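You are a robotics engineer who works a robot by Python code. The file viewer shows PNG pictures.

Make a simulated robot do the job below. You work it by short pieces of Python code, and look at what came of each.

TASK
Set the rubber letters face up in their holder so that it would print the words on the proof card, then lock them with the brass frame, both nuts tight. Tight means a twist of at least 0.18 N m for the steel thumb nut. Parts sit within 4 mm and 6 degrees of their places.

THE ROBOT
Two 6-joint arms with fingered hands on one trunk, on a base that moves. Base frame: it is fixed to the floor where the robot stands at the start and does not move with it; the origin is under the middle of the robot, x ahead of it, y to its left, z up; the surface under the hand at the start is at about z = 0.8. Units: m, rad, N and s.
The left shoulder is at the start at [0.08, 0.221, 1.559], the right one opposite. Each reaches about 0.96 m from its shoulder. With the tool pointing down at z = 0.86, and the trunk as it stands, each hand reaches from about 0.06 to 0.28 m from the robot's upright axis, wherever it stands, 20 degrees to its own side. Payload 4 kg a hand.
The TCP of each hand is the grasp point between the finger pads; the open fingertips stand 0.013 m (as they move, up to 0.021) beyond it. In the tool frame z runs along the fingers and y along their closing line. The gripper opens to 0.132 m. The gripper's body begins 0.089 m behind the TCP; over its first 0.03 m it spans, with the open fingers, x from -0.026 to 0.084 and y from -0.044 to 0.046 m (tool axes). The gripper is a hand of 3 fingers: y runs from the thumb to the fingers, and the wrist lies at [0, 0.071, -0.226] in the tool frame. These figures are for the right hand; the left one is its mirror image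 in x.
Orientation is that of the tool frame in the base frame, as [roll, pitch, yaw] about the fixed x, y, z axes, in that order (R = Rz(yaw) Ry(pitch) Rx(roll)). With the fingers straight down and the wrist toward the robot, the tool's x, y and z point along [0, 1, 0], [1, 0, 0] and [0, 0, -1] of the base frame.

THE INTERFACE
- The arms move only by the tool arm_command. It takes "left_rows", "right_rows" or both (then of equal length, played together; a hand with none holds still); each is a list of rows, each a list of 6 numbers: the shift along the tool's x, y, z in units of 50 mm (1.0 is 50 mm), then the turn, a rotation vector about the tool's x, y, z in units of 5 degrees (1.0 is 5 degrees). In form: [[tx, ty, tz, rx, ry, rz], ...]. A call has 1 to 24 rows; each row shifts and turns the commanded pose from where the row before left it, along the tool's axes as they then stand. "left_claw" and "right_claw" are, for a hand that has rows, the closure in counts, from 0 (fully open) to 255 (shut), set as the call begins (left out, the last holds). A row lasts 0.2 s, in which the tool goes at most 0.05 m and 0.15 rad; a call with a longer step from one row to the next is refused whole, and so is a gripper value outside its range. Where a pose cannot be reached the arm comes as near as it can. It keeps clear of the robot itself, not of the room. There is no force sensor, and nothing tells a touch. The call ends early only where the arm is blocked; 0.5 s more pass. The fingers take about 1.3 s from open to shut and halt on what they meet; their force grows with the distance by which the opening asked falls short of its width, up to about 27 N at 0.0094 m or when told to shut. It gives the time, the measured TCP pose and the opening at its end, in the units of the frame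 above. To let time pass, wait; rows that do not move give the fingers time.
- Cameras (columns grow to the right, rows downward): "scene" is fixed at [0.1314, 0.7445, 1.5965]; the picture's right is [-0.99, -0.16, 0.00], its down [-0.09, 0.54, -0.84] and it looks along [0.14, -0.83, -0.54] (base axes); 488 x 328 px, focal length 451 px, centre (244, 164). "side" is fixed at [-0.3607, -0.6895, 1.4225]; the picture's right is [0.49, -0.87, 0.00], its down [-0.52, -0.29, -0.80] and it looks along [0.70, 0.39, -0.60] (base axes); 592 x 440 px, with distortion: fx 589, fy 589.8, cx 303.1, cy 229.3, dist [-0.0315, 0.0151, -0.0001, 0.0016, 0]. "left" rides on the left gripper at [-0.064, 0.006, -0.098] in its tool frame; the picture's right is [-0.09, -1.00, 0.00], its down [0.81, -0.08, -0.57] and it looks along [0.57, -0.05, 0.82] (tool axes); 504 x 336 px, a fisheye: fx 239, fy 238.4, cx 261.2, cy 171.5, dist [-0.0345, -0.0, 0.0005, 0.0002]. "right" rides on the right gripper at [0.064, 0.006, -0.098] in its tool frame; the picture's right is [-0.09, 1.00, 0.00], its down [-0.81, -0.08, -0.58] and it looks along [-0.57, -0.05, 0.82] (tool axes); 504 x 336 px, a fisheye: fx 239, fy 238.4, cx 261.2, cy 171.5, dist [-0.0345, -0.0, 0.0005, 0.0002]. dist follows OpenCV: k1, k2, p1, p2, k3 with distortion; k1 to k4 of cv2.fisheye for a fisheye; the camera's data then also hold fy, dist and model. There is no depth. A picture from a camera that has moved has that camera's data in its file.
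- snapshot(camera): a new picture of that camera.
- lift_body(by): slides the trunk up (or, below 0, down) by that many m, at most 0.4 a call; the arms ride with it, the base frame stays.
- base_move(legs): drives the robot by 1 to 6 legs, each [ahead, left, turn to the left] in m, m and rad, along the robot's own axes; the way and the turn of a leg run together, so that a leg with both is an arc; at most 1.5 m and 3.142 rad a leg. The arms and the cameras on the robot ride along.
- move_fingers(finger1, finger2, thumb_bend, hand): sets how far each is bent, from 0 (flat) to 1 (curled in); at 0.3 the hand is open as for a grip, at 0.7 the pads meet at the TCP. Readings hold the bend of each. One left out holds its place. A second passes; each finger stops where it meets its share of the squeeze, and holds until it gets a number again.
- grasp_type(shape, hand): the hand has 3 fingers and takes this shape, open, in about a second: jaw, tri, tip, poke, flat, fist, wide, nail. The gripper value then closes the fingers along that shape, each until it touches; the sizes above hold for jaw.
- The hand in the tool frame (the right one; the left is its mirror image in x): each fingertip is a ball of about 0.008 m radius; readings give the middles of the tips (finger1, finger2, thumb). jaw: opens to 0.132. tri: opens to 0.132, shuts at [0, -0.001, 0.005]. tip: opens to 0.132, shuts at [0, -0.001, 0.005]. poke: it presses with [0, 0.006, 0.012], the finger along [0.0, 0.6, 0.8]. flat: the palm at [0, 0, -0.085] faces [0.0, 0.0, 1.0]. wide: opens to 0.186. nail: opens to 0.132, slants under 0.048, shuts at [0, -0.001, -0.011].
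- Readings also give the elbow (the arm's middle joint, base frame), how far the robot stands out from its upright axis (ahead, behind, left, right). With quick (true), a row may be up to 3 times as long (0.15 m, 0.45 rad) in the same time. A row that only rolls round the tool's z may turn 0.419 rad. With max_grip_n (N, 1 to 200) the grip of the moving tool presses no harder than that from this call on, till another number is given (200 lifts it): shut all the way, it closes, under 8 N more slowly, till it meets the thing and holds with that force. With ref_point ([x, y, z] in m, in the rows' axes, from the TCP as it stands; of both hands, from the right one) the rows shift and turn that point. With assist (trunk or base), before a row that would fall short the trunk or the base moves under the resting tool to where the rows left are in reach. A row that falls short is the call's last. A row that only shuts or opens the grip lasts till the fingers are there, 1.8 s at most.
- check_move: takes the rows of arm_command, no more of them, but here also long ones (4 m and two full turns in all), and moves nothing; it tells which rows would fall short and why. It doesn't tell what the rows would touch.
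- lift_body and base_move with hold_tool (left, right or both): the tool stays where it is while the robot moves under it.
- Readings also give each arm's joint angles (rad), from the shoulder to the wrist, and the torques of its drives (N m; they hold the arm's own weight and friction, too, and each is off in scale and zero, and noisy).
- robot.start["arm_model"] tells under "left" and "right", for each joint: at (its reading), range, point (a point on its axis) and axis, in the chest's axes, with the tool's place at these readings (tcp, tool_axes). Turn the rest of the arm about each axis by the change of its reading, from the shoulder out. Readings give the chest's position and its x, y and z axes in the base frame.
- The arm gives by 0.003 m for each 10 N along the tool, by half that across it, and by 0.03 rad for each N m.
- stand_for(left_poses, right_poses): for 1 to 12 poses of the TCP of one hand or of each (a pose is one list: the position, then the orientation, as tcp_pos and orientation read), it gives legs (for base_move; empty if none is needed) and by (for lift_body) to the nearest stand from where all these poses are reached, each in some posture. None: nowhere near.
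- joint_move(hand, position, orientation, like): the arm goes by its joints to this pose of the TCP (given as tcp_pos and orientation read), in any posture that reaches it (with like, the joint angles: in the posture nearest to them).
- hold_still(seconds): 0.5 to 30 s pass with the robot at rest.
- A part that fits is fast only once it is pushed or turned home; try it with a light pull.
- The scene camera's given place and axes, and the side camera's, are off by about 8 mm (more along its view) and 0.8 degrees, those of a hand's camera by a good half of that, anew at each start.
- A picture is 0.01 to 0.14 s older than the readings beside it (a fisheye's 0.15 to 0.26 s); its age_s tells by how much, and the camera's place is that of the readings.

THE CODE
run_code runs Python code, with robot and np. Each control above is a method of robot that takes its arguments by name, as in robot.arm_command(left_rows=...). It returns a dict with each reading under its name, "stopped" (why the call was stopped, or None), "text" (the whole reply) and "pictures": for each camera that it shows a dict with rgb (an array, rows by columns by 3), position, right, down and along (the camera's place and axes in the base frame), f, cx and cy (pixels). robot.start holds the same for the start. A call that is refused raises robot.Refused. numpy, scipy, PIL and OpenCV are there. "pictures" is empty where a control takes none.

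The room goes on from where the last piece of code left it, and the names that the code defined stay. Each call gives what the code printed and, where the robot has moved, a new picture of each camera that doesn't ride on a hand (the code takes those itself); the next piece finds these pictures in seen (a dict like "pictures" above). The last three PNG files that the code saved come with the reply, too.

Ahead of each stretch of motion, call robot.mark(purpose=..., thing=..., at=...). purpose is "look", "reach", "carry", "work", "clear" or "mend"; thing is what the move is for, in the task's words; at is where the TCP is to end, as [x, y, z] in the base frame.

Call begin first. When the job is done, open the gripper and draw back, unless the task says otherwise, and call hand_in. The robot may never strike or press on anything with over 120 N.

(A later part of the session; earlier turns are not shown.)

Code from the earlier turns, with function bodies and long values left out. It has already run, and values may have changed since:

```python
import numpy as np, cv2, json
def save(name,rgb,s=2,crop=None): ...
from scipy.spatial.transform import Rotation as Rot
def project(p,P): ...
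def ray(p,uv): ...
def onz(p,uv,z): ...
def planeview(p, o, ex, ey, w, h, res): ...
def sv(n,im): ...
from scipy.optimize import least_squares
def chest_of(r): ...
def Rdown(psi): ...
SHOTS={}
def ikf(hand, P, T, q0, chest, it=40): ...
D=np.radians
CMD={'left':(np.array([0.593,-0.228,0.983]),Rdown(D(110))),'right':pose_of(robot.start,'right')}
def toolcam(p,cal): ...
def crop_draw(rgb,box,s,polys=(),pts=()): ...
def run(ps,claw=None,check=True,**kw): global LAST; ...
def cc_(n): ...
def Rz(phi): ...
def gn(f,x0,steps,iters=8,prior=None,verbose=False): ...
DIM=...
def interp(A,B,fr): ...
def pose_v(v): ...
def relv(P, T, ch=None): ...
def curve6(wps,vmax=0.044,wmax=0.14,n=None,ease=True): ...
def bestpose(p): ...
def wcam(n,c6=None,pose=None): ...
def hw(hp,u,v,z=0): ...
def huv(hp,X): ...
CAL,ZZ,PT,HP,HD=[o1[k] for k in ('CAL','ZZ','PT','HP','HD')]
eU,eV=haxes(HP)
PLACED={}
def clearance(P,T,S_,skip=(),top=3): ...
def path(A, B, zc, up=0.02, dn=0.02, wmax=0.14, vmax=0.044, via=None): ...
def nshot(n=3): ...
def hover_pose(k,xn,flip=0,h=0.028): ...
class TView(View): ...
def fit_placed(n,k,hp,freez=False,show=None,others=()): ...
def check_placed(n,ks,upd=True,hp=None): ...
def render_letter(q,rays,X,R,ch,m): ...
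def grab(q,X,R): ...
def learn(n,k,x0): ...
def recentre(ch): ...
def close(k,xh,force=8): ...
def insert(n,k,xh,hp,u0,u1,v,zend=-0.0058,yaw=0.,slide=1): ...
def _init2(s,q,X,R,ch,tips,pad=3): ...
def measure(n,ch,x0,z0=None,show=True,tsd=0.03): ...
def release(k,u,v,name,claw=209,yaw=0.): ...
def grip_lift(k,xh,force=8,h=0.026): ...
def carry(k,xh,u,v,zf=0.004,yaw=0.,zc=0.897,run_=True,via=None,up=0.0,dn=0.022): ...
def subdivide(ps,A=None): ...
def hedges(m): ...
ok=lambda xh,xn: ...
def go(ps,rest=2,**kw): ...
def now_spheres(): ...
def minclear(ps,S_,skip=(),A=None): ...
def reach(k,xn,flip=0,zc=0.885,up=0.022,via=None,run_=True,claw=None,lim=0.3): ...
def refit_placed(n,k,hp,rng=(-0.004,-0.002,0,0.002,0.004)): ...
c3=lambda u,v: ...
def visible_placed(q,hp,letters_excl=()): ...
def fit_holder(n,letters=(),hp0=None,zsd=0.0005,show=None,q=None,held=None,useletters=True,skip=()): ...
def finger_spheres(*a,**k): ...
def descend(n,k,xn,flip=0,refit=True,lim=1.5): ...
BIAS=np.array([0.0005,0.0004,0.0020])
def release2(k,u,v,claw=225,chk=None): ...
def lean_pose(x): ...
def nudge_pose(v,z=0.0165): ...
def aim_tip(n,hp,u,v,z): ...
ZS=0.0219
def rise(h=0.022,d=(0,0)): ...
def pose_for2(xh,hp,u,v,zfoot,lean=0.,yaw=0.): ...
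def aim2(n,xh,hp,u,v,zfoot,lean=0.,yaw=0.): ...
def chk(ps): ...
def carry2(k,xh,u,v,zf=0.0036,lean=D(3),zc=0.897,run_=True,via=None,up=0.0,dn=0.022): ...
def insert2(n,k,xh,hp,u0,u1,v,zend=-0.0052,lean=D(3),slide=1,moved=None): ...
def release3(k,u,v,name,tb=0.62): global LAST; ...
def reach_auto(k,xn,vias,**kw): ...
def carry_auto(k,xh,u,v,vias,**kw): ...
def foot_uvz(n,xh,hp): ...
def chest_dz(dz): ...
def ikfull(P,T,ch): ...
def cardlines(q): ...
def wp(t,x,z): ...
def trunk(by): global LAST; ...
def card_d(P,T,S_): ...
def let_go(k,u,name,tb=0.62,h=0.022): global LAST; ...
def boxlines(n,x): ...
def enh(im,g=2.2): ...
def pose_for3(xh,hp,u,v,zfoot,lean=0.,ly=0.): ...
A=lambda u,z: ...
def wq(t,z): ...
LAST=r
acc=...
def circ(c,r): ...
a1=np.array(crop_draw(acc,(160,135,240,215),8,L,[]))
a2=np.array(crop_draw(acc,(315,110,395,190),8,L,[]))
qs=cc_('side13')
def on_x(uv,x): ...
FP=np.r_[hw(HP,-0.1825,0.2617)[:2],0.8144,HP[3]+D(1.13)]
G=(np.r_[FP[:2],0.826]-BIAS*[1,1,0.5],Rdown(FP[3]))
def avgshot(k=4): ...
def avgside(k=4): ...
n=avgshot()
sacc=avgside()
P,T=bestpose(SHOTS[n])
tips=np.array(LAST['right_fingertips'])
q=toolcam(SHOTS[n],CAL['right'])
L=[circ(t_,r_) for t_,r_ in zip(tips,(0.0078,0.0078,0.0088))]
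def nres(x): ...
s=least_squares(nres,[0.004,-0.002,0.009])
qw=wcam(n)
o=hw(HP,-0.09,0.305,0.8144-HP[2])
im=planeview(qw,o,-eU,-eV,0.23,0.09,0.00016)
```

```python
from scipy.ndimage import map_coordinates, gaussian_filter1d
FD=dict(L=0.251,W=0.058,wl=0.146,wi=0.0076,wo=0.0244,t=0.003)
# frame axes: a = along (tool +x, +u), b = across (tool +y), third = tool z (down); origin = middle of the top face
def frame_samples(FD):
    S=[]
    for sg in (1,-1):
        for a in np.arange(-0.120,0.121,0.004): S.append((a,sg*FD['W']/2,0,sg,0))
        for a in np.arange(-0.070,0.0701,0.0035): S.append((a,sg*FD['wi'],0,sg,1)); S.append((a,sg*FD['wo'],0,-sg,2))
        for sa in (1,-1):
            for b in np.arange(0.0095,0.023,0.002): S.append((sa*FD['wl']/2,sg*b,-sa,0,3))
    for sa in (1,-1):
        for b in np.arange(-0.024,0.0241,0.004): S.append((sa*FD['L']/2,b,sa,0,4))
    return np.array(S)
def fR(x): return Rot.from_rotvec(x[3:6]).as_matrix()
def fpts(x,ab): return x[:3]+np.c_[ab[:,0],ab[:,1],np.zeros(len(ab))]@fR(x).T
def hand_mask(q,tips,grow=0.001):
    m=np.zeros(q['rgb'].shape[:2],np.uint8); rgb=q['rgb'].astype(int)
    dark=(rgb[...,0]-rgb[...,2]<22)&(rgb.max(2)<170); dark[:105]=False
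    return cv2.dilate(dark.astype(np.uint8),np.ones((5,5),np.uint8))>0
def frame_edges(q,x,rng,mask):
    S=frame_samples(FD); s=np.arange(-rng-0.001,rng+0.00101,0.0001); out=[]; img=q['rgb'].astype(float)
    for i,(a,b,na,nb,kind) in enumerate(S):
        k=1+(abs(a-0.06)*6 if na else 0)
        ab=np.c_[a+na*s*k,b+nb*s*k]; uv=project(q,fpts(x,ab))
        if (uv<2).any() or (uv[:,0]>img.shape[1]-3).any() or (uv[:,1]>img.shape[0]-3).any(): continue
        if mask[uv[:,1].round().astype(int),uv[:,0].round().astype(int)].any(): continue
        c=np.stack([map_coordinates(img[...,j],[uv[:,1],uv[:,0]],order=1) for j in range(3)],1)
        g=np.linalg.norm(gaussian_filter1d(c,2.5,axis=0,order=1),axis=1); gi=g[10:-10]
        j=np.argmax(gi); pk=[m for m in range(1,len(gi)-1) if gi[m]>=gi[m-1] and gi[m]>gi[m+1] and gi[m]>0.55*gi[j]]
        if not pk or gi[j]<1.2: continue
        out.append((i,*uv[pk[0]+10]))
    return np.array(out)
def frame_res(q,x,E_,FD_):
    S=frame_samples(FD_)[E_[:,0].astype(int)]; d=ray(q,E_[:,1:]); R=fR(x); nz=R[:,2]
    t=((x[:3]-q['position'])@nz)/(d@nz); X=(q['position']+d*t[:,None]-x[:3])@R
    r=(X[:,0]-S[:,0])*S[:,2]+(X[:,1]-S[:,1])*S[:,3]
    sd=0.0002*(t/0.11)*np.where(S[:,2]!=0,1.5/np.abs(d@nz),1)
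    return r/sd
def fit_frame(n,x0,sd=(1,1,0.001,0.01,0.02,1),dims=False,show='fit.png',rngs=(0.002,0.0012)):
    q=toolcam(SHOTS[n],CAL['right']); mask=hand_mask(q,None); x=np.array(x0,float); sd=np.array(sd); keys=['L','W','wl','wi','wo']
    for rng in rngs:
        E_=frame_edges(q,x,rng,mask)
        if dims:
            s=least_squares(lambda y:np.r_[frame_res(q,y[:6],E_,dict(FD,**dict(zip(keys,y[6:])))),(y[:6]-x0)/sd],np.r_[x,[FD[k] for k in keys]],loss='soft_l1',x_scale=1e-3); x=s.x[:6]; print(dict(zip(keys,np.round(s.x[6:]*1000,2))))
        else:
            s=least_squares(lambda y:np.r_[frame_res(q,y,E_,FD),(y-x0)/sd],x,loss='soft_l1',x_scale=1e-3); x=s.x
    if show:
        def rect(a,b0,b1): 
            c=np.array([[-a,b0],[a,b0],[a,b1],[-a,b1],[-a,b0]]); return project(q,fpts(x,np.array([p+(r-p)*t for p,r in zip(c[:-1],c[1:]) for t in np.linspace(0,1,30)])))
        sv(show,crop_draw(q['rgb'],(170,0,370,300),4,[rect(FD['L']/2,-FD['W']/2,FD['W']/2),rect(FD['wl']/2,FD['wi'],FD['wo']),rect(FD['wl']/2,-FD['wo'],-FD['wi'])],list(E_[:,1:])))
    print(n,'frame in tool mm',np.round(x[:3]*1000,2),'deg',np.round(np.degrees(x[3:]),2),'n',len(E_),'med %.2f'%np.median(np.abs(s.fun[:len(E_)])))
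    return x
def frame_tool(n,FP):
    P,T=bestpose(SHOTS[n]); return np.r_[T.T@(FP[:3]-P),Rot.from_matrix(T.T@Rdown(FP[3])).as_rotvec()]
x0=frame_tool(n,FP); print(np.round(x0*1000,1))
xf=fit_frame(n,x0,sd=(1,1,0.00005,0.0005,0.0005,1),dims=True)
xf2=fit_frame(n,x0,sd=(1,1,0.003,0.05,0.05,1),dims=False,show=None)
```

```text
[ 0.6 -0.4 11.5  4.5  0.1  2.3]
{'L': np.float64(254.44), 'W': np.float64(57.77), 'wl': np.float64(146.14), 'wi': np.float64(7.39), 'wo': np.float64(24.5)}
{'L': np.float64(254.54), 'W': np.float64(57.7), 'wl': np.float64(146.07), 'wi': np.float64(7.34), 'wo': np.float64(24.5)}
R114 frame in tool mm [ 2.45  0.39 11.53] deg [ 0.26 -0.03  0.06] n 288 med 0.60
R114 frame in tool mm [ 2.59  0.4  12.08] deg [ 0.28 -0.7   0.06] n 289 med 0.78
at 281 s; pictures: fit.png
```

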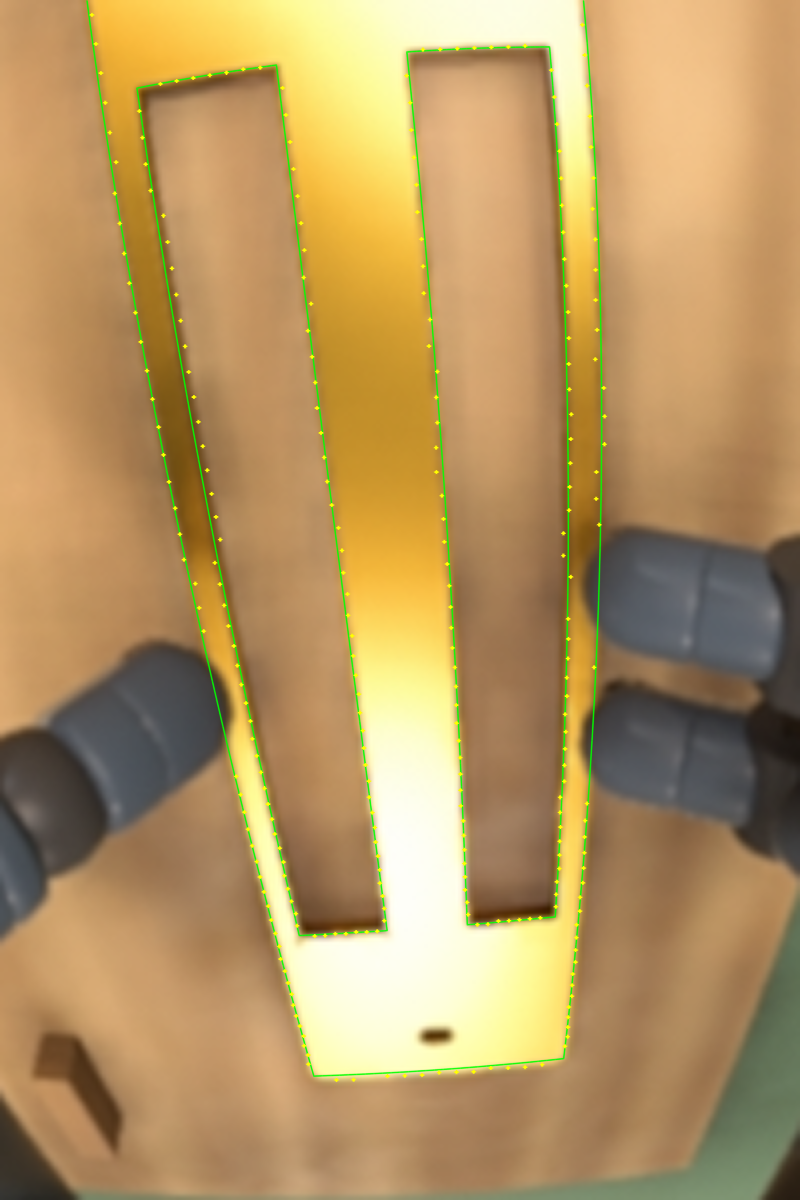

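```python
FD.update(L=0.254,W=0.0577,wl=0.146,wi=0.0074,wo=0.0245)
q=toolcam(SHOTS[n],CAL['right'])
sv('a.png',crop_draw(enh(SHOTS[n]['rgb'],1.6),(175,150,235,205),14,[],[]))
for w in (0.002,0.004,0.006): print(w,np.round(on_x((203,161.5),w)*1000,1),np.round(on_x((200.3,163.7),w)*1000,1))
print('thumb ip',np.round(on_x((113,228),0.012)*1000,1))
```

```text
0.002 [  2.  -36.2   2.7] [  2.  -37.4   0.7]
0.004 [  4.  -35.1  -0.6] [  4.  -36.2  -2.5]
0.006 [  6.  -33.9  -3.8] [  6.  -34.9  -5.7]
thumb ip [ 12.  -60.6 -55.8]
at 281 s; pictures: a.png
```

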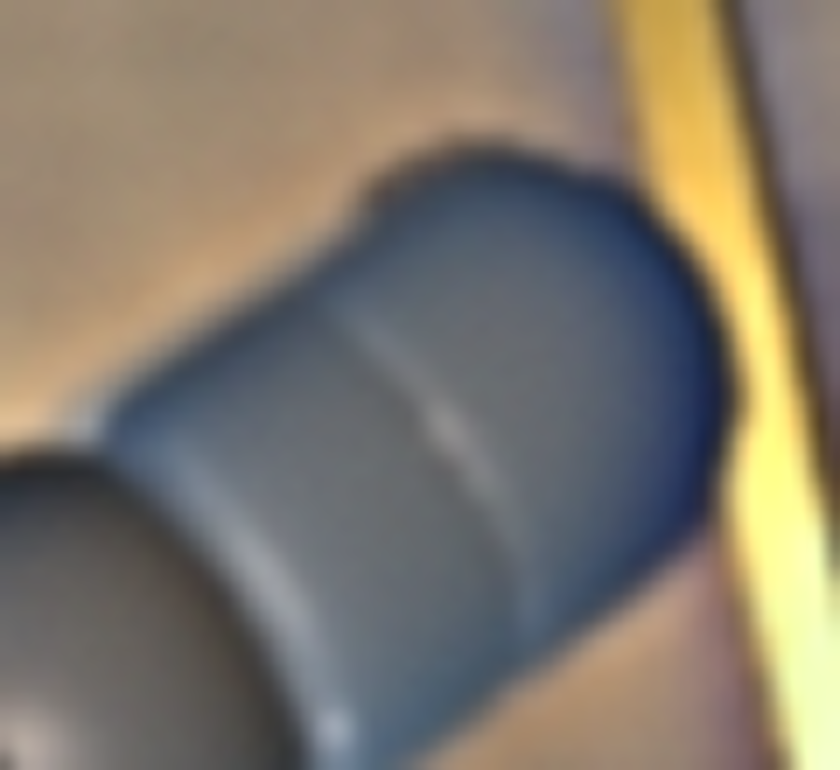

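```python
P,T=CMD['right']; G=(P+T@np.array([0.0024,0.0008,0])+[0,0,-0.016],T)
go(interp(CMD['right'],G,[(1,0.4),(1,0.7),(1,0.9),(1,1)]),rest=1) if False else None
ps=[(P+T@np.array([0.0024,0.0008,0])+[0,0,-dz],T) for dz in (0.006,0.011,0.014,0.016)]
tq0=LAST['right_joint torques']
go(ps,rest=1); print(LAST['right_fingertips'],tq0,LAST['right_joint torques'])
n=avgshot(); xf=fit_frame(n,np.r_[0,-0.0004,-0.003,xf[3:]],sd=(1,1,0.003,0.002,0.002,1))
sacc=avgside(); sv('b.png',crop_draw(sacc,(415,195,505,265),12,[],[]))
```

```text
t 282.5 stopped None cmd [ 0.4426 -0.531   0.809 ] -17.1 err mm [-0.5 -0.7  2.5] deg [-0.13 -0.23  0.11] w 0.0506 q [0.379, 0.497, 0.0, 0.663, -0.056, -1.852, -0.08] trunk 0.066
[[0.0118, 0.033, -0.0088], [-0.0112, 0.0331, -0.0096], [0.0002, -0.0337, -0.0098]] [-0.42, 14.95, 0.33, 4.99, 0.11, -0.52, 0.15] [-0.57, 15.36, 0.27, 3.7, 0.11, -0.15, 0.14]
R115 frame in tool mm [ 0.49 -0.59 -3.06] deg [ 0.33 -0.27  0.02] n 286 med 0.51
at 283 s; pictures: scene, side, fit.png, b.png
```

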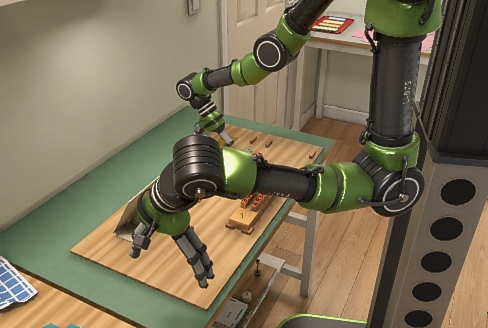

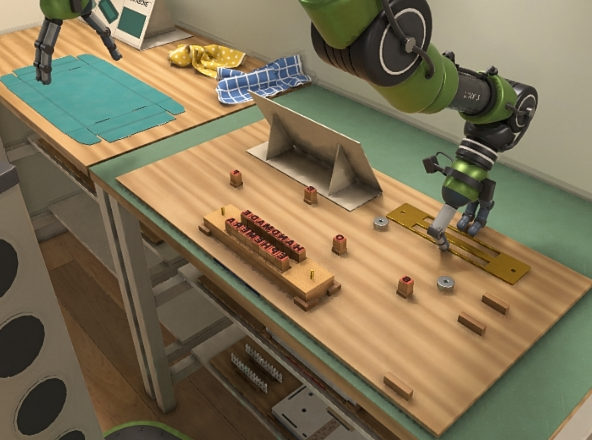

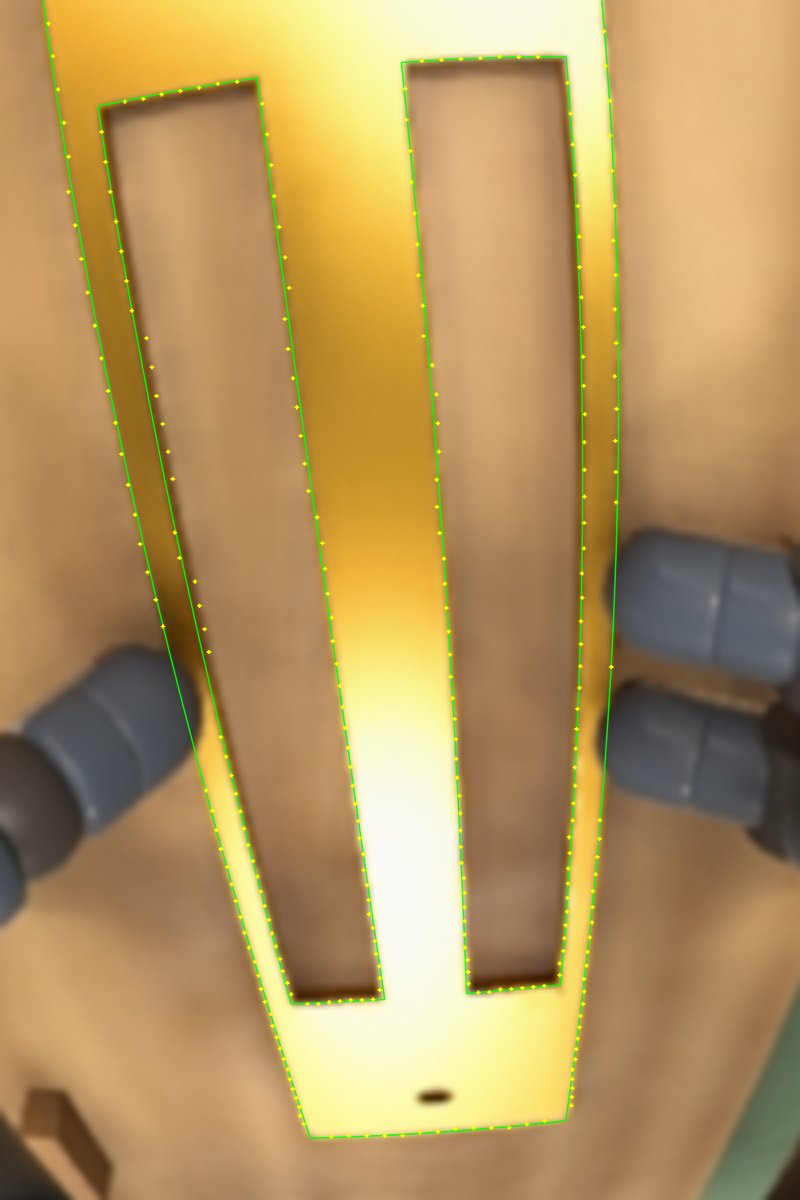

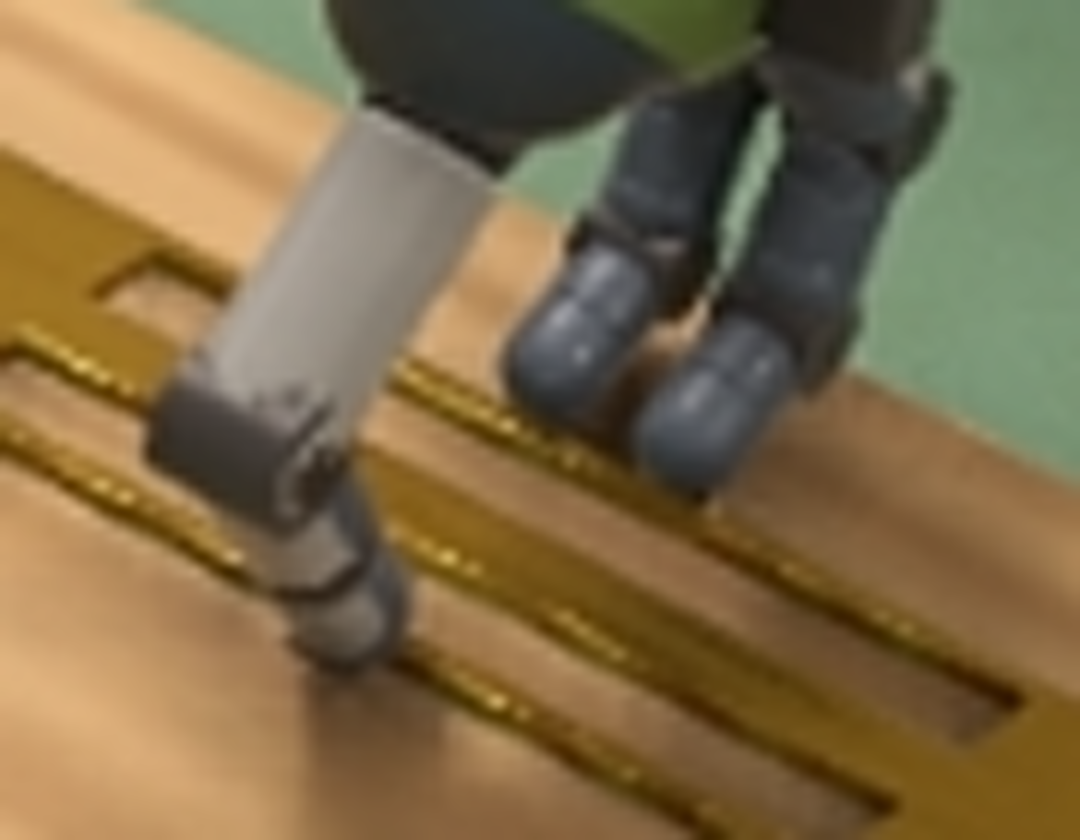

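```python
robot.mark(purpose='carry',thing='brass frame',at=hw(HP,0,0,0.002).tolist())
P,T=CMD['right']; G=(P+[0,0,-0.001],T)
run([G,G,G,G],claw=255,max_grip_n=15); print(LAST['right_bend'],LAST['right_fingertips'],LAST['right_joint torques'])
n=avgshot(2); xg=fit_frame(n,xf,sd=(1,1,0.003,0.02,0.02,1),show='a.png')
sv('b.png',crop_draw(avgside(3),(415,195,505,265),12,[],[]))
```

```text
t 284.0 stopped None cmd [ 0.4426 -0.531   0.808 ] -17.1 err mm [ 1.2 -2.4  2.3] deg [-0.13 -0.23  0.11] w 0.0454 q [0.379, 0.503, 0.0, 0.653, -0.056, -1.845, -0.079] trunk 0.066
[0.6, 0.6, 0.48] [[0.0125, 0.0306, -0.01], [-0.0121, 0.0312, -0.0112], [-0.0001, -0.0315, -0.0124]] [-0.17, 13.97, 0.33, 3.62, 0.17, -0.3, 0.04]
R116 frame in tool mm [ 0.26 -1.45 -3.65] deg [ 0.76 -0.3   0.  ] n 277 med 0.55
at 284 s; pictures: scene, side, a.png, b.png
```

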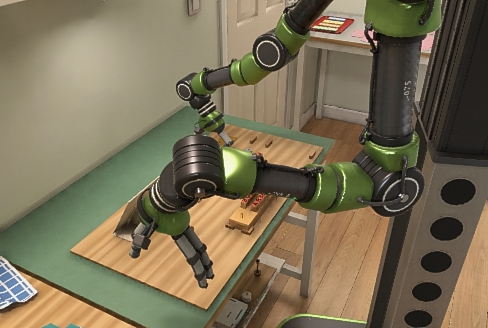

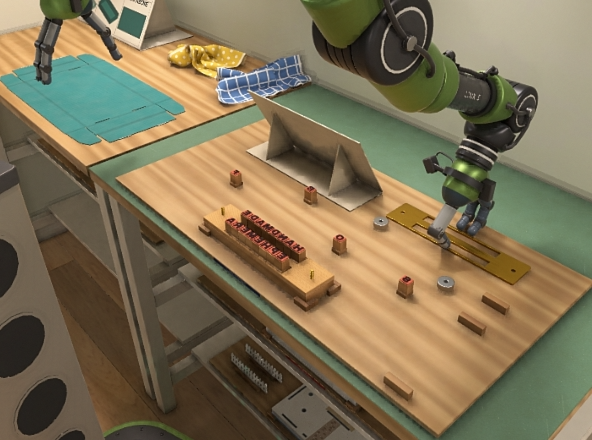

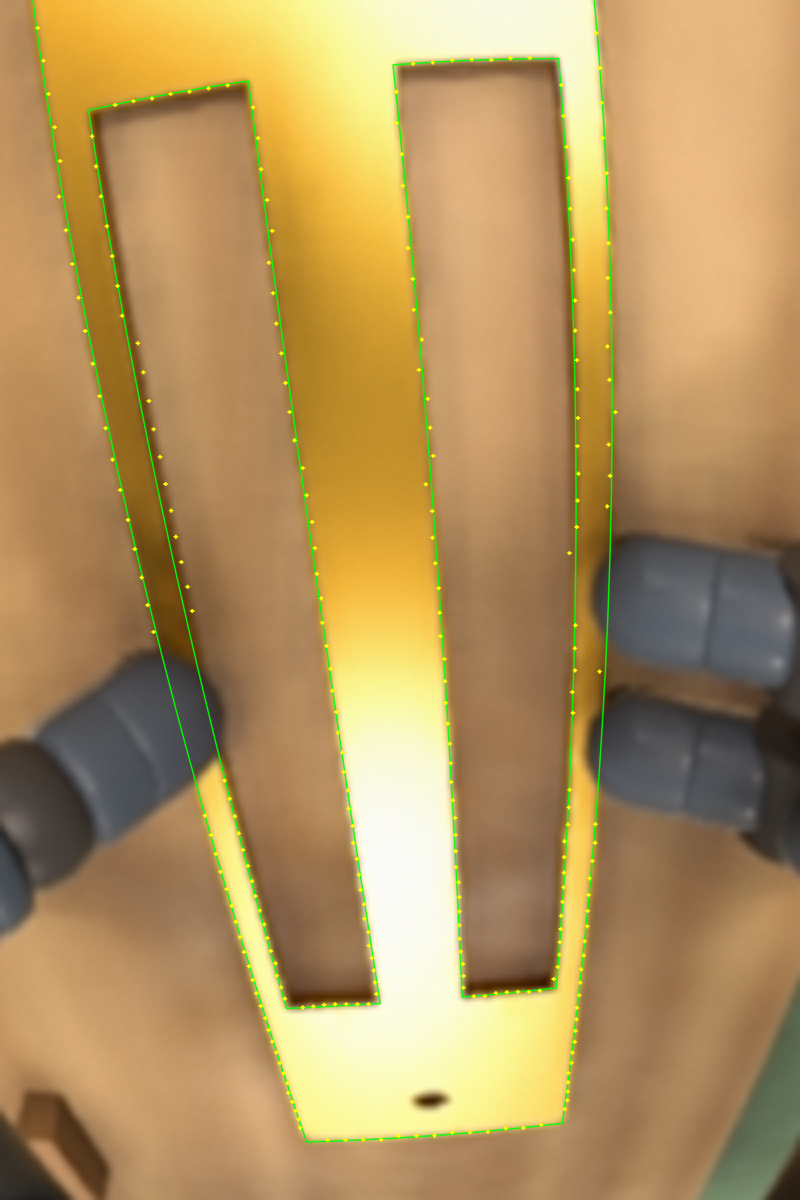

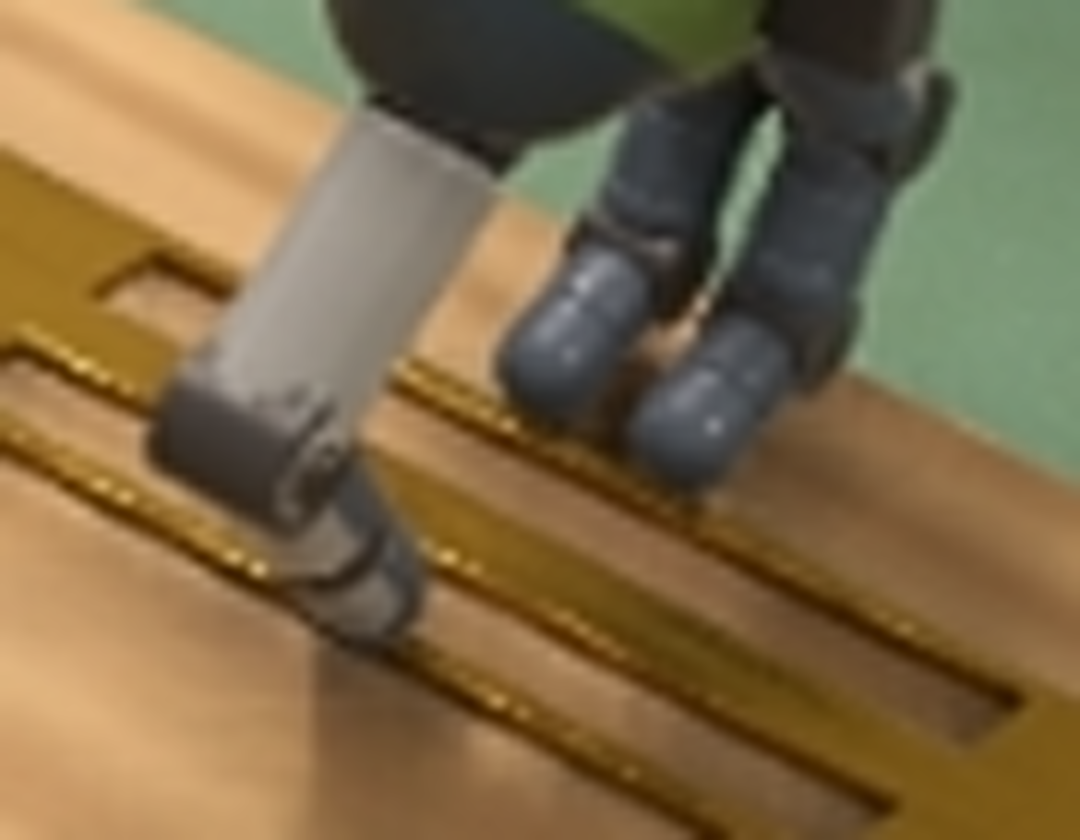

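```python
P,T=CMD['right']
go([(P+[0,0,dz],T) for dz in (0.0015,0.003,0.005,0.009,0.014)],rest=2,claw=255,max_grip_n=20); print(LAST['right_bend'],LAST['right_fingertips'],LAST['right_joint torques'])
n=avgshot(2); save('right.png',SHOTS[n]['rgb'],2); sv('b.png',crop_draw(avgside(3),(380,175,540,295),7,[],[]))
xg=fit_frame(n,xg,sd=(1,1,0.003,0.05,0.05,1),show='a.png',rngs=(0.003,0.002,0.0012))
```

```text
t 286.3 stopped None cmd [ 0.4426 -0.531   0.822 ] -17.1 err mm [ 0.3 -1.1  2. ] deg [-0.13 -0.23  0.11] w 0.0443 q [0.379, 0.463, 0.0, 0.761, -0.058, -1.915, -0.084] trunk 0.066
[0.6, 0.6, 0.48] [[0.0114, 0.0316, -0.01], [-0.0121, 0.0306, -0.0099], [-0.0001, -0.0315, -0.0124]] [-0.65, 16.57, 0.46, 5.36, 0.18, -0.68, 0.15]
R117 frame in tool mm [ 0.18 -1.52 -3.29] deg [ 0.9  -0.46  0.01] n 275 med 0.55
at 286 s; pictures: scene, side, right.png, b.png, a.png
```

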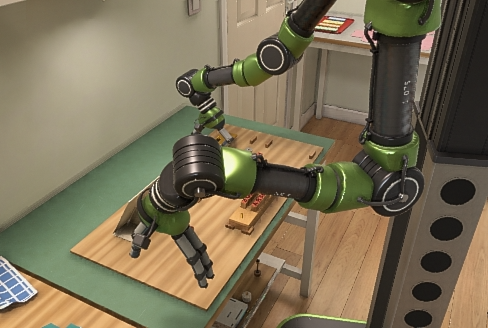

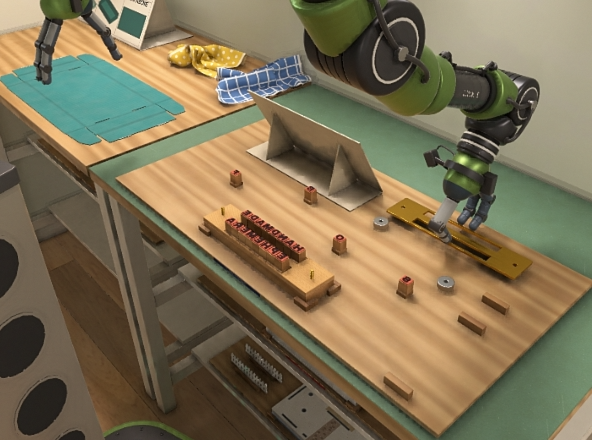

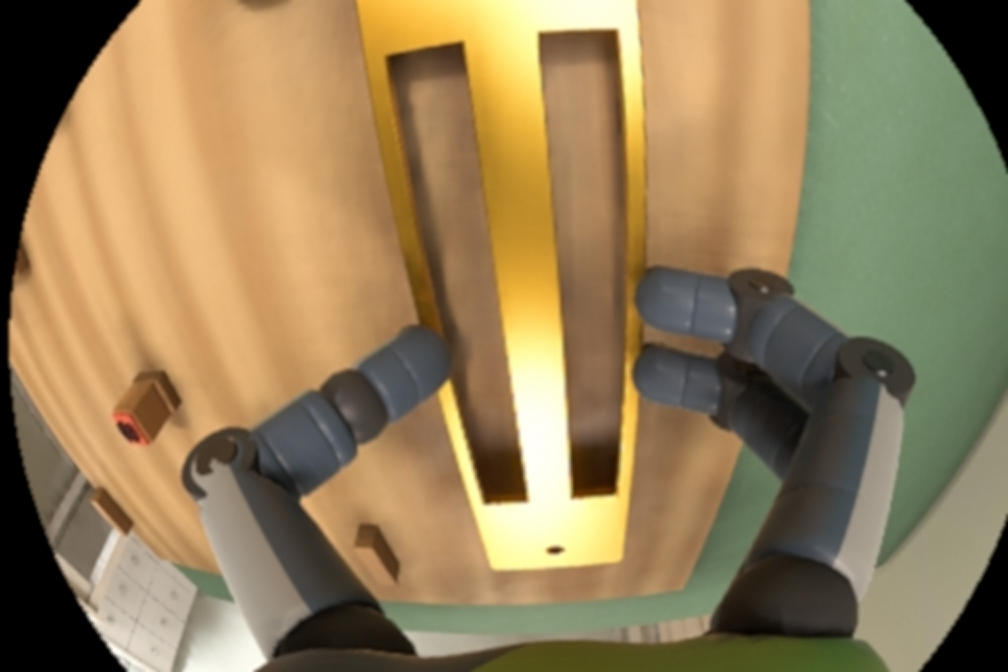

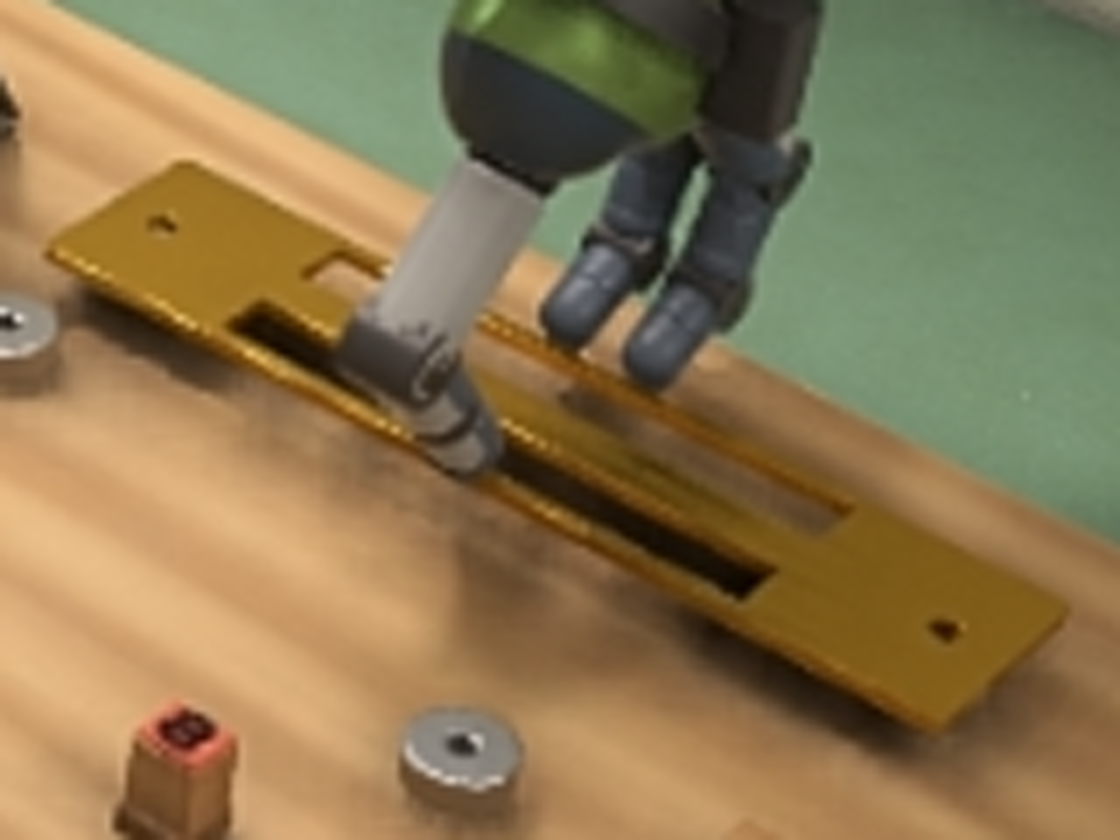

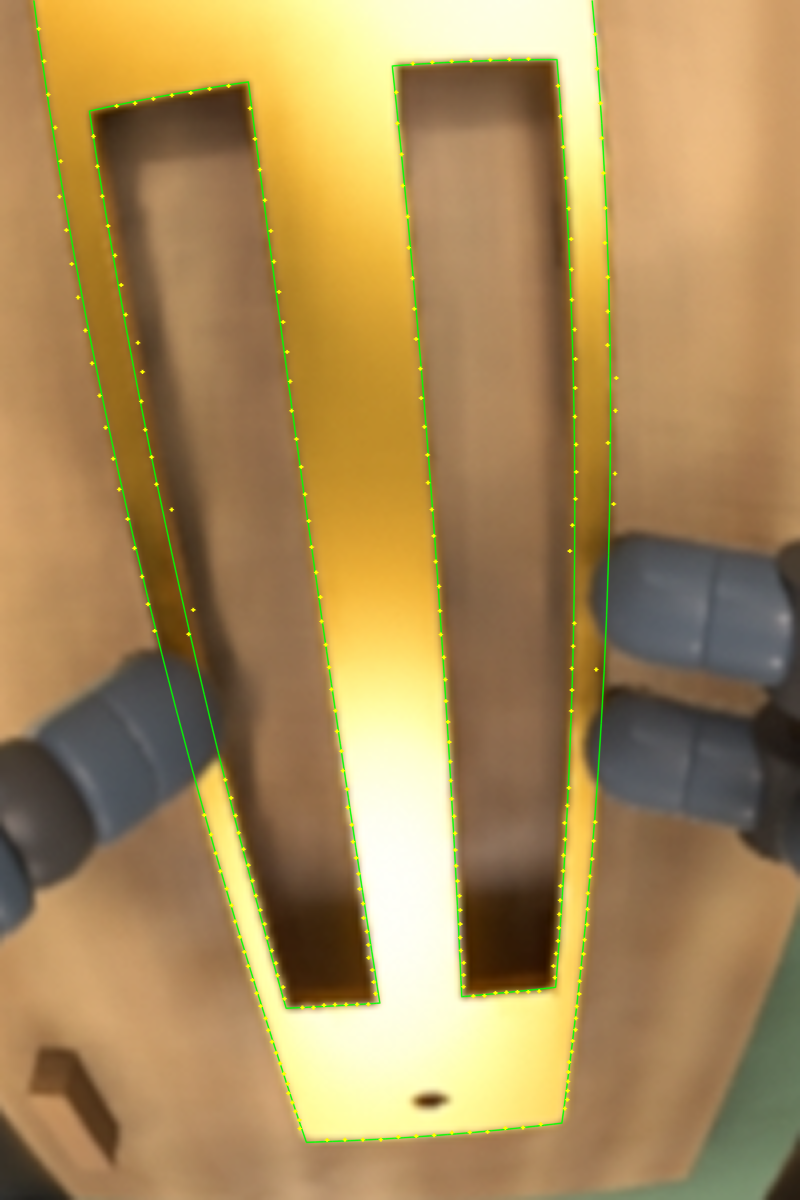

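```python
def frame_pose(xg,hp,u,v,zb,yaw=0.,roll=0.,pitch=0.):
    # hand pose that puts the frame's underside zb over the holder's top; roll about its long axis, pitch about its short one
    R=Rdown(hp[3]+yaw)@Rot.from_rotvec([roll,pitch,0]).as_matrix(); X=hw(hp,u,v,zb+FD['t'])
    T=R@fR(xg).T; return X-T@xg[:3],T
def relieve_x(ps,lim=1.965):
    ch=chest_of(LAST); q=np.array(LAST['right_joint angles'],float); need=[]
    lean=lambda T,t:T@Rot.from_rotvec([-t,0,0]).as_matrix()
    for P,T in ps:
        t=0
        for _ in range(15):
            q,e=ikf('right',P,lean(T,t),q,ch)
            if q[5]>=-lim-0.002 or t>0.4: break
            t+=(-lim-q[5])*0.7
        need.append(t)
    need=np.array(need); sm=np.array([max(need[i]-0.025*abs(i-j) for i in range(len(need))) for j in range(len(need))]).clip(0); sm[-1]=need[-1]
    print('lean',np.round(np.degrees(sm),1)); return [(P,lean(T,t)) for (P,T),t in zip(ps,sm)]
def frame_spheres(xg):
    ab=np.array([(a,b) for a in np.linspace(-0.125,0.125,26) for b in (-0.027,0,0.027)]); return np.c_[fpts(xg,ab)+[0,0,0.0015],np.full(len(ab),0.002)]
trunk(0.065)
B=frame_pose(xg,HP,0,0,0.0315); B=(B[0]-BIAS,B[1])
a_=relv(*CMD['right']); b_=relv(*B)
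def wr(t,u,v,z): w=a_+(b_-a_)*t; w[:3]=hw(HP,u,v); w[2]=z; return w
ps=relieve_x([pose_v(v) for v in curve6([a_,wr(0.3,-0.155,0.175,0.872),wr(0.65,-0.085,0.08,0.874),wr(0.93,-0.012,0.010,0.874),b_],vmax=0.032)])
S_=np.r_[finger_spheres(0.031)+[0,0,-0.012,0],frame_spheres(xg)]; print(minclear(ps,S_)); print(chk(ps))
for p_ in ps: print(np.round(huv(HP,p_[0])*1000),clearance(p_[0]+BIAS,p_[1],S_,top=2))
```

```text
trunk 0.065 chest dz 0.0654 tcp moved [-0.0009 -0.0008  0.0644] [-0.839, 0.001] None err [-0.6 -1.9  1.4]
lean [0.  0.8 2.2 3.7 4.7 5.1 4.9 4.1 3.  1.6 0.1 0. ]
[('@E2', 9.1), ('@M2', 9.5), ('@M1', 9.7), ('@D1', 9.8)]
every row is in reach
[-178.  248.   44.] [('card', 41.7), ('n1', 61.3)]
[-172.  219.   38.] [('card', 34.6), ('n1', 54.5)]
[-162.  192.   33.] [('card', 34.7), ('n1', 50.3)]
[-150.  165.   33.] [('O', 39.4), ('S', 41.3)]
[-134.  140.   33.] [('O', 29.9), ('S', 30.6)]
[-116.  116.   34.] [('O', 30.6), ('S', 30.8)]
[-97.  93.  34.] [('O', 33.1), ('S', 33.5)]
[-77.  71.  35.] [('@H1', 17.5), ('@D1', 22.0)]
[-56.  50.  35.] [('@H1', 10.9), ('@A3', 11.4)]
[-34.  29.  35.] [('@P', 12.9), ('@H2', 13.2)]
[-12.  10.  35.] [('@E2', 12.4), ('@H2', 13.4)]
[-1.  1. 29.] [('@E2', 9.0), ('@M2', 9.3)]
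at 288 s; pictures: scene, side
```

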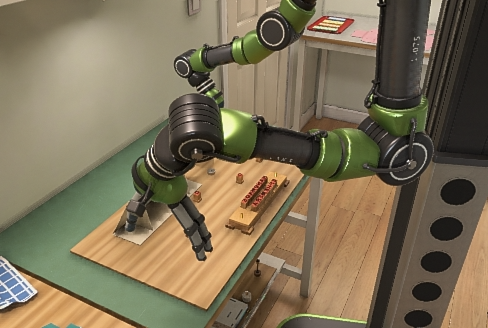

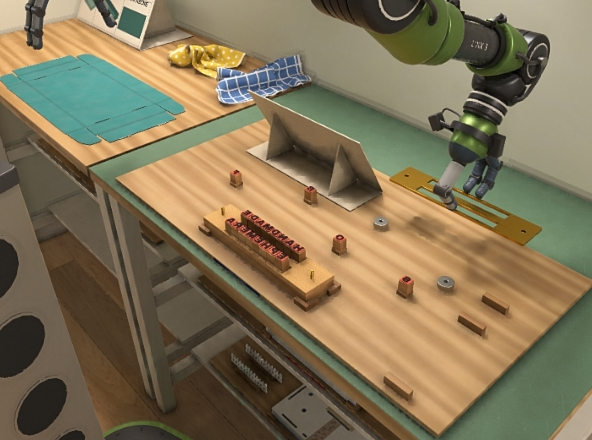

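```python
n=avgshot(2); xg2=fit_frame(n,xg,sd=(1,1,0.003,0.05,0.05,1),show=None)
assert np.abs(xg2-xg)[:3].max()<0.001 and np.abs(xg2-xg)[3:].max()<0.015
go(ps,rest=2); print(LAST['right_fingertips'])
n=avgshot(4); save('right.png',SHOTS[n]['rgb'],2); sv('b.png',crop_draw(avgside(4),(190,170,350,315),7,[],[]))
xg=fit_frame(n,xg2,sd=(1,1,0.001,0.02,0.02,1),show='a.png')
```

```text
R118 frame in tool mm [ 0.38 -1.48 -3.39] deg [ 0.93 -0.51  0.03] n 262 med 0.48
t 290.6 stopped None cmd [ 0.2512 -0.2784  0.8687] -18.2 err mm [0.7 1.4 2. ] deg [-0.18  0.    0.14] w 0.0443 q [-0.22, -0.201, 0.0, 1.548, 0.353, -1.93, 0.557] trunk 0.001
[[0.0114, 0.0316, -0.01], [-0.0121, 0.0306, -0.0099], [-0.0001, -0.0315, -0.0124]]
R119 frame in tool mm [ 0.15 -1.34 -3.55] deg [ 0.77 -0.13  0.05] n 265 med 0.62
at 291 s; pictures: scene, side, right.png, b.png, a.png
```

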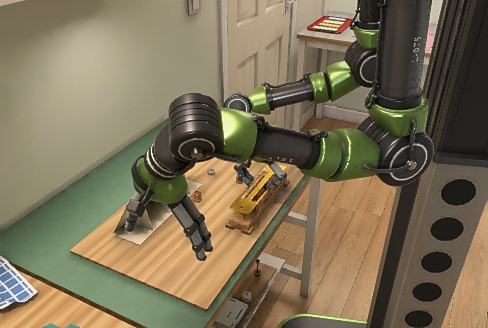

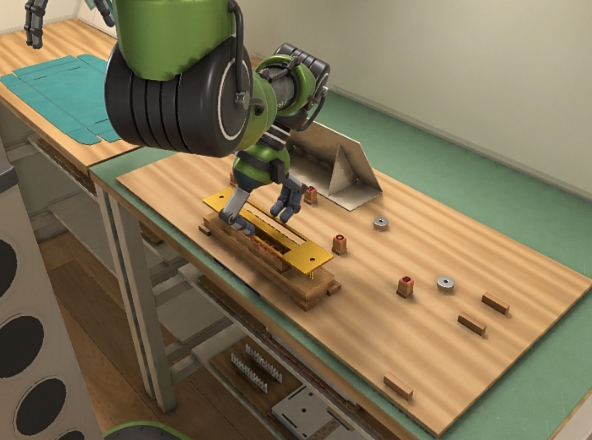

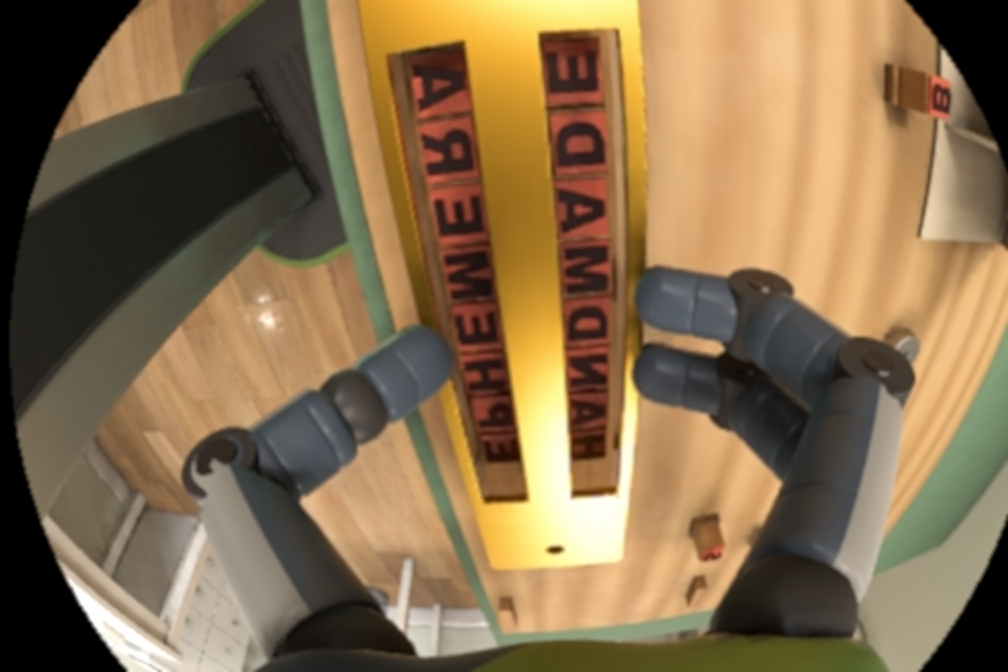

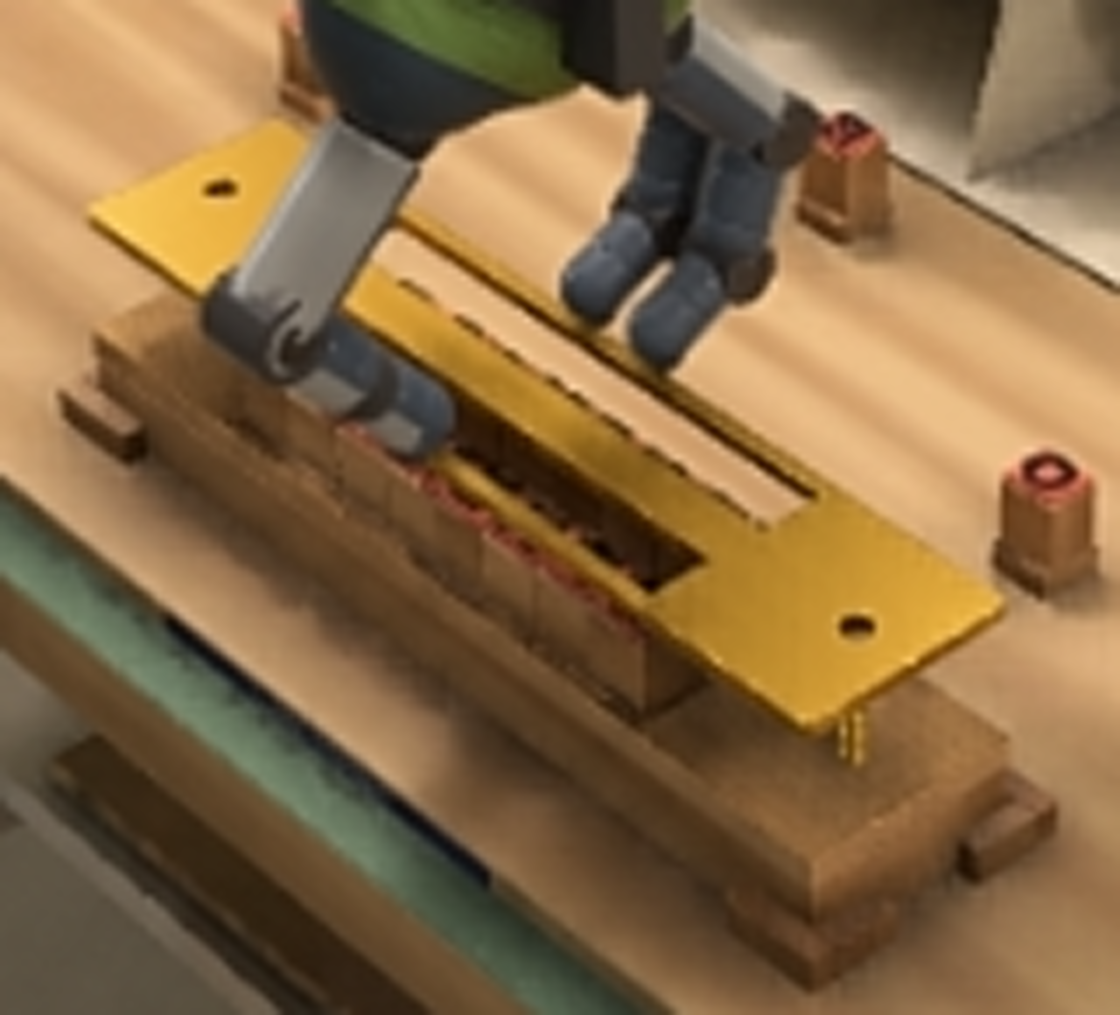

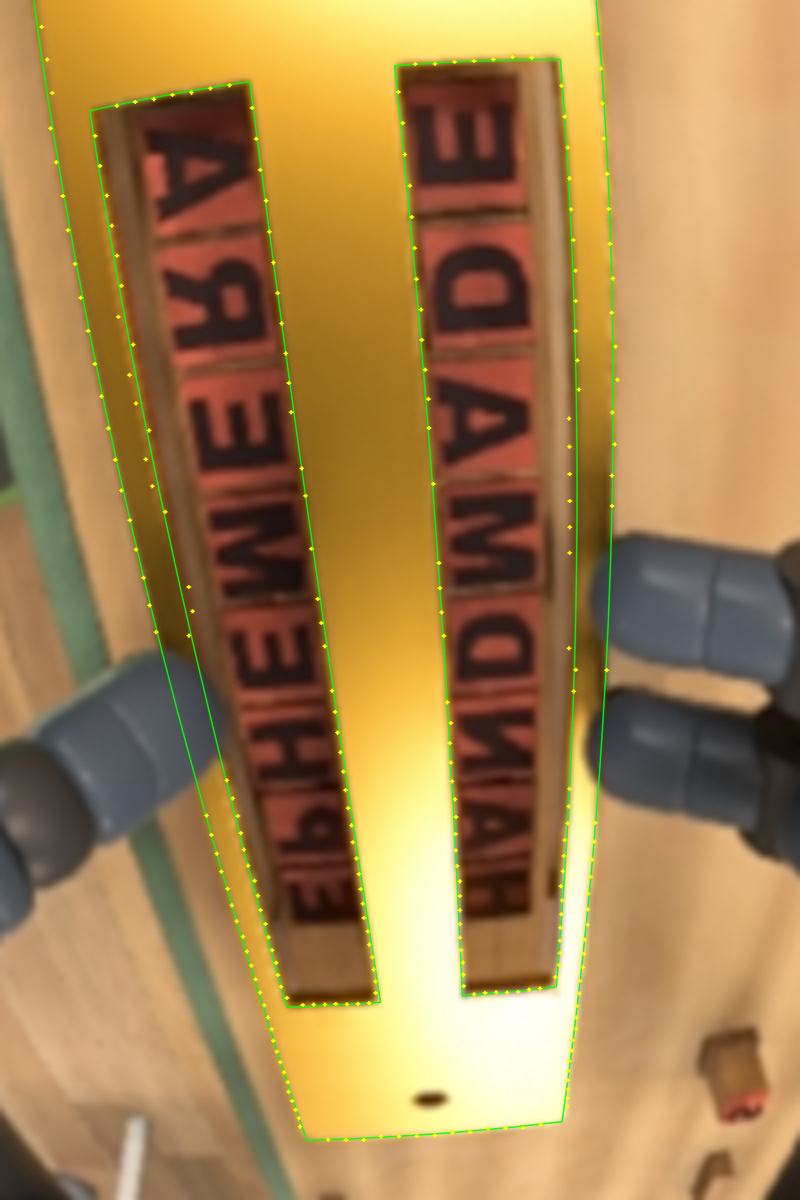

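```python
REF=dict(E1=(63.0,15.8),D1=(44.3,16.2),A1=(26.9,15.8),M1=(9.0,16.4),D2=(-8.6,16.2),N=(-26.3,15.9),A3=(-44.1,16.2),H1=(-62.9,16.1),A2=(63.5,-15.8),R=(45.6,-16.1),E3=(28.1,-15.9),M2=(10.4,-15.8),E2=(-7.2,-16.3),H2=(-25.1,-16.6),P=(-42.8,-15.8),E4=(-60.9,-15.6))
for k,(u,v) in REF.items(): PLACED[k]=(u/1000,v/1000,ZS,0.)
def window_mask(n,xg,above=False):
    q=toolcam(SHOTS[n],CAL['right']); m=np.ones(q['rgb'].shape[:2],bool)
    if not above:
      for dz in (0,FD['t']):
        mm=np.zeros(m.shape,np.uint8)
        for b0,b1 in ((FD['wi'],FD['wo']),(-FD['wo'],-FD['wi'])):
            a=FD['wl']/2; c=np.array([[-a,b0],[a,b0],[a,b1],[-a,b1],[-a,b0]]); pl=project(q,fpts(xg,np.array([p+(r-p)*t for p,r in zip(c[:-1],c[1:]) for t in np.linspace(0,1,30)]))+[0,0,dz])
            cv2.fillPoly(mm,[np.round(pl*16).astype(np.int32)],1,cv2.LINE_8,4)
        m&=cv2.erode(mm,np.ones((3,3),np.uint8))>0
    return (m&~hand_mask(q,None)).astype(float)
def holder_by_letters(n,xg,hp0=None,above=False,skip=(),verbose=True):
    q=wcam(n); mk=window_mask(n,xg,above); hp=np.array(HP if hp0 is None else hp0); ks=[k for k in REF if k not in skip]
    for rep in range(2):
        UV=[]; es=[]
        for k in ks:
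            u,v=np.array(REF[k])/1000; x=np.array([u,v,0.]); vw=TView(q,hw(hp,u,v,ZS),Rz(hp[3]),k[0],mk)
            x,e=gn(lambda x:vw.res(hw(hp,x[0],x[1],ZS),Rz(hp[3]+x[2]),DIM),x,np.array([2e-4,2e-4,0.02])*(1 if rep else 2.5),prior=(np.array([u,v,0.]),np.array([1,1,0.02]),20.))
            UV.append(project(q,hw(hp,x[0],x[1],ZS))[0]); es.append(e)
        UV=np.array(UV); ref=np.array([REF[k] for k in ks])/1000
        lres=lambda x:huv(x,onz(q,UV,x[2]+ZS))[:,:2]-ref
        w=np.c_[0.00025*(1+np.clip(0.06-ref[:,0],0,1)*15),np.full(len(ks),0.00025)]
        s=least_squares(lambda x:np.r_[(lres(x)/w).ravel(),(x[2]-HP[2])/0.001],hp,loss='soft_l1',x_scale=[1e-3,1e-3,1e-3,1e-2]); hp=s.x
    if verbose: print({k:(np.round(r_*1000,1).tolist(),round(e)) for k,r_,e in zip(ks,lres(hp),es)}); print('holder d',np.round(huv(HP,hp[:3])*1000,2),round(np.degrees(hp[3]-HP[3]),2))
    return hp
def frame_state(n,xg,hp):
    P,T=bestpose(SHOTS[n]); ab=np.array([[0,0],[0.11,0],[-0.11,0],[0,0.029],[0,-0.029]]); W=P+(fpts(xg,ab)+fR(xg)[:,2]*FD['t'])@T.T; U=huv(hp,W)*1000
    print('underside: mid',np.round(U[0],2),'left hole',np.round(U[1],2),'right hole',np.round(U[2],2),'far/near z',np.round(U[3:,2],2)); return U
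hp=holder_by_letters(n,xg); U=frame_state(n,xg,hp)
```

```text
{'E1': ([-0.1, -0.2], 15), 'D1': ([-0.2, 0.0], 7), 'A1': ([-0.1, 0.1], 7), 'M1': ([-0.0, -0.0], 9), 'D2': ([-0.1, -0.0], 6), 'N': ([-0.2, 0.2], 7), 'A3': ([0.1, -0.0], 7), 'H1': ([0.3, 0.0], 6), 'A2': ([1.2, 0.6], 19), 'R': ([-0.2, -0.2], 8), 'E3': ([-0.0, -0.1], 9), 'M2': ([-0.3, 0.0], 11), 'E2': ([0.5, -0.2], 8), 'H2': ([0.0, 0.1], 10), 'P': ([0.4, 0.0], 9), 'E4': ([0.1, -0.0], 7)}
holder d [ 1.29 -0.57 -0.88] -0.15
underside: mid [-0.4   0.56 32.93] left hole [109.6    0.15  33.42] right hole [-110.4     0.97   32.44] far/near z [33.01 32.85]
at 291 s; pictures: none, as the robot has not moved
```

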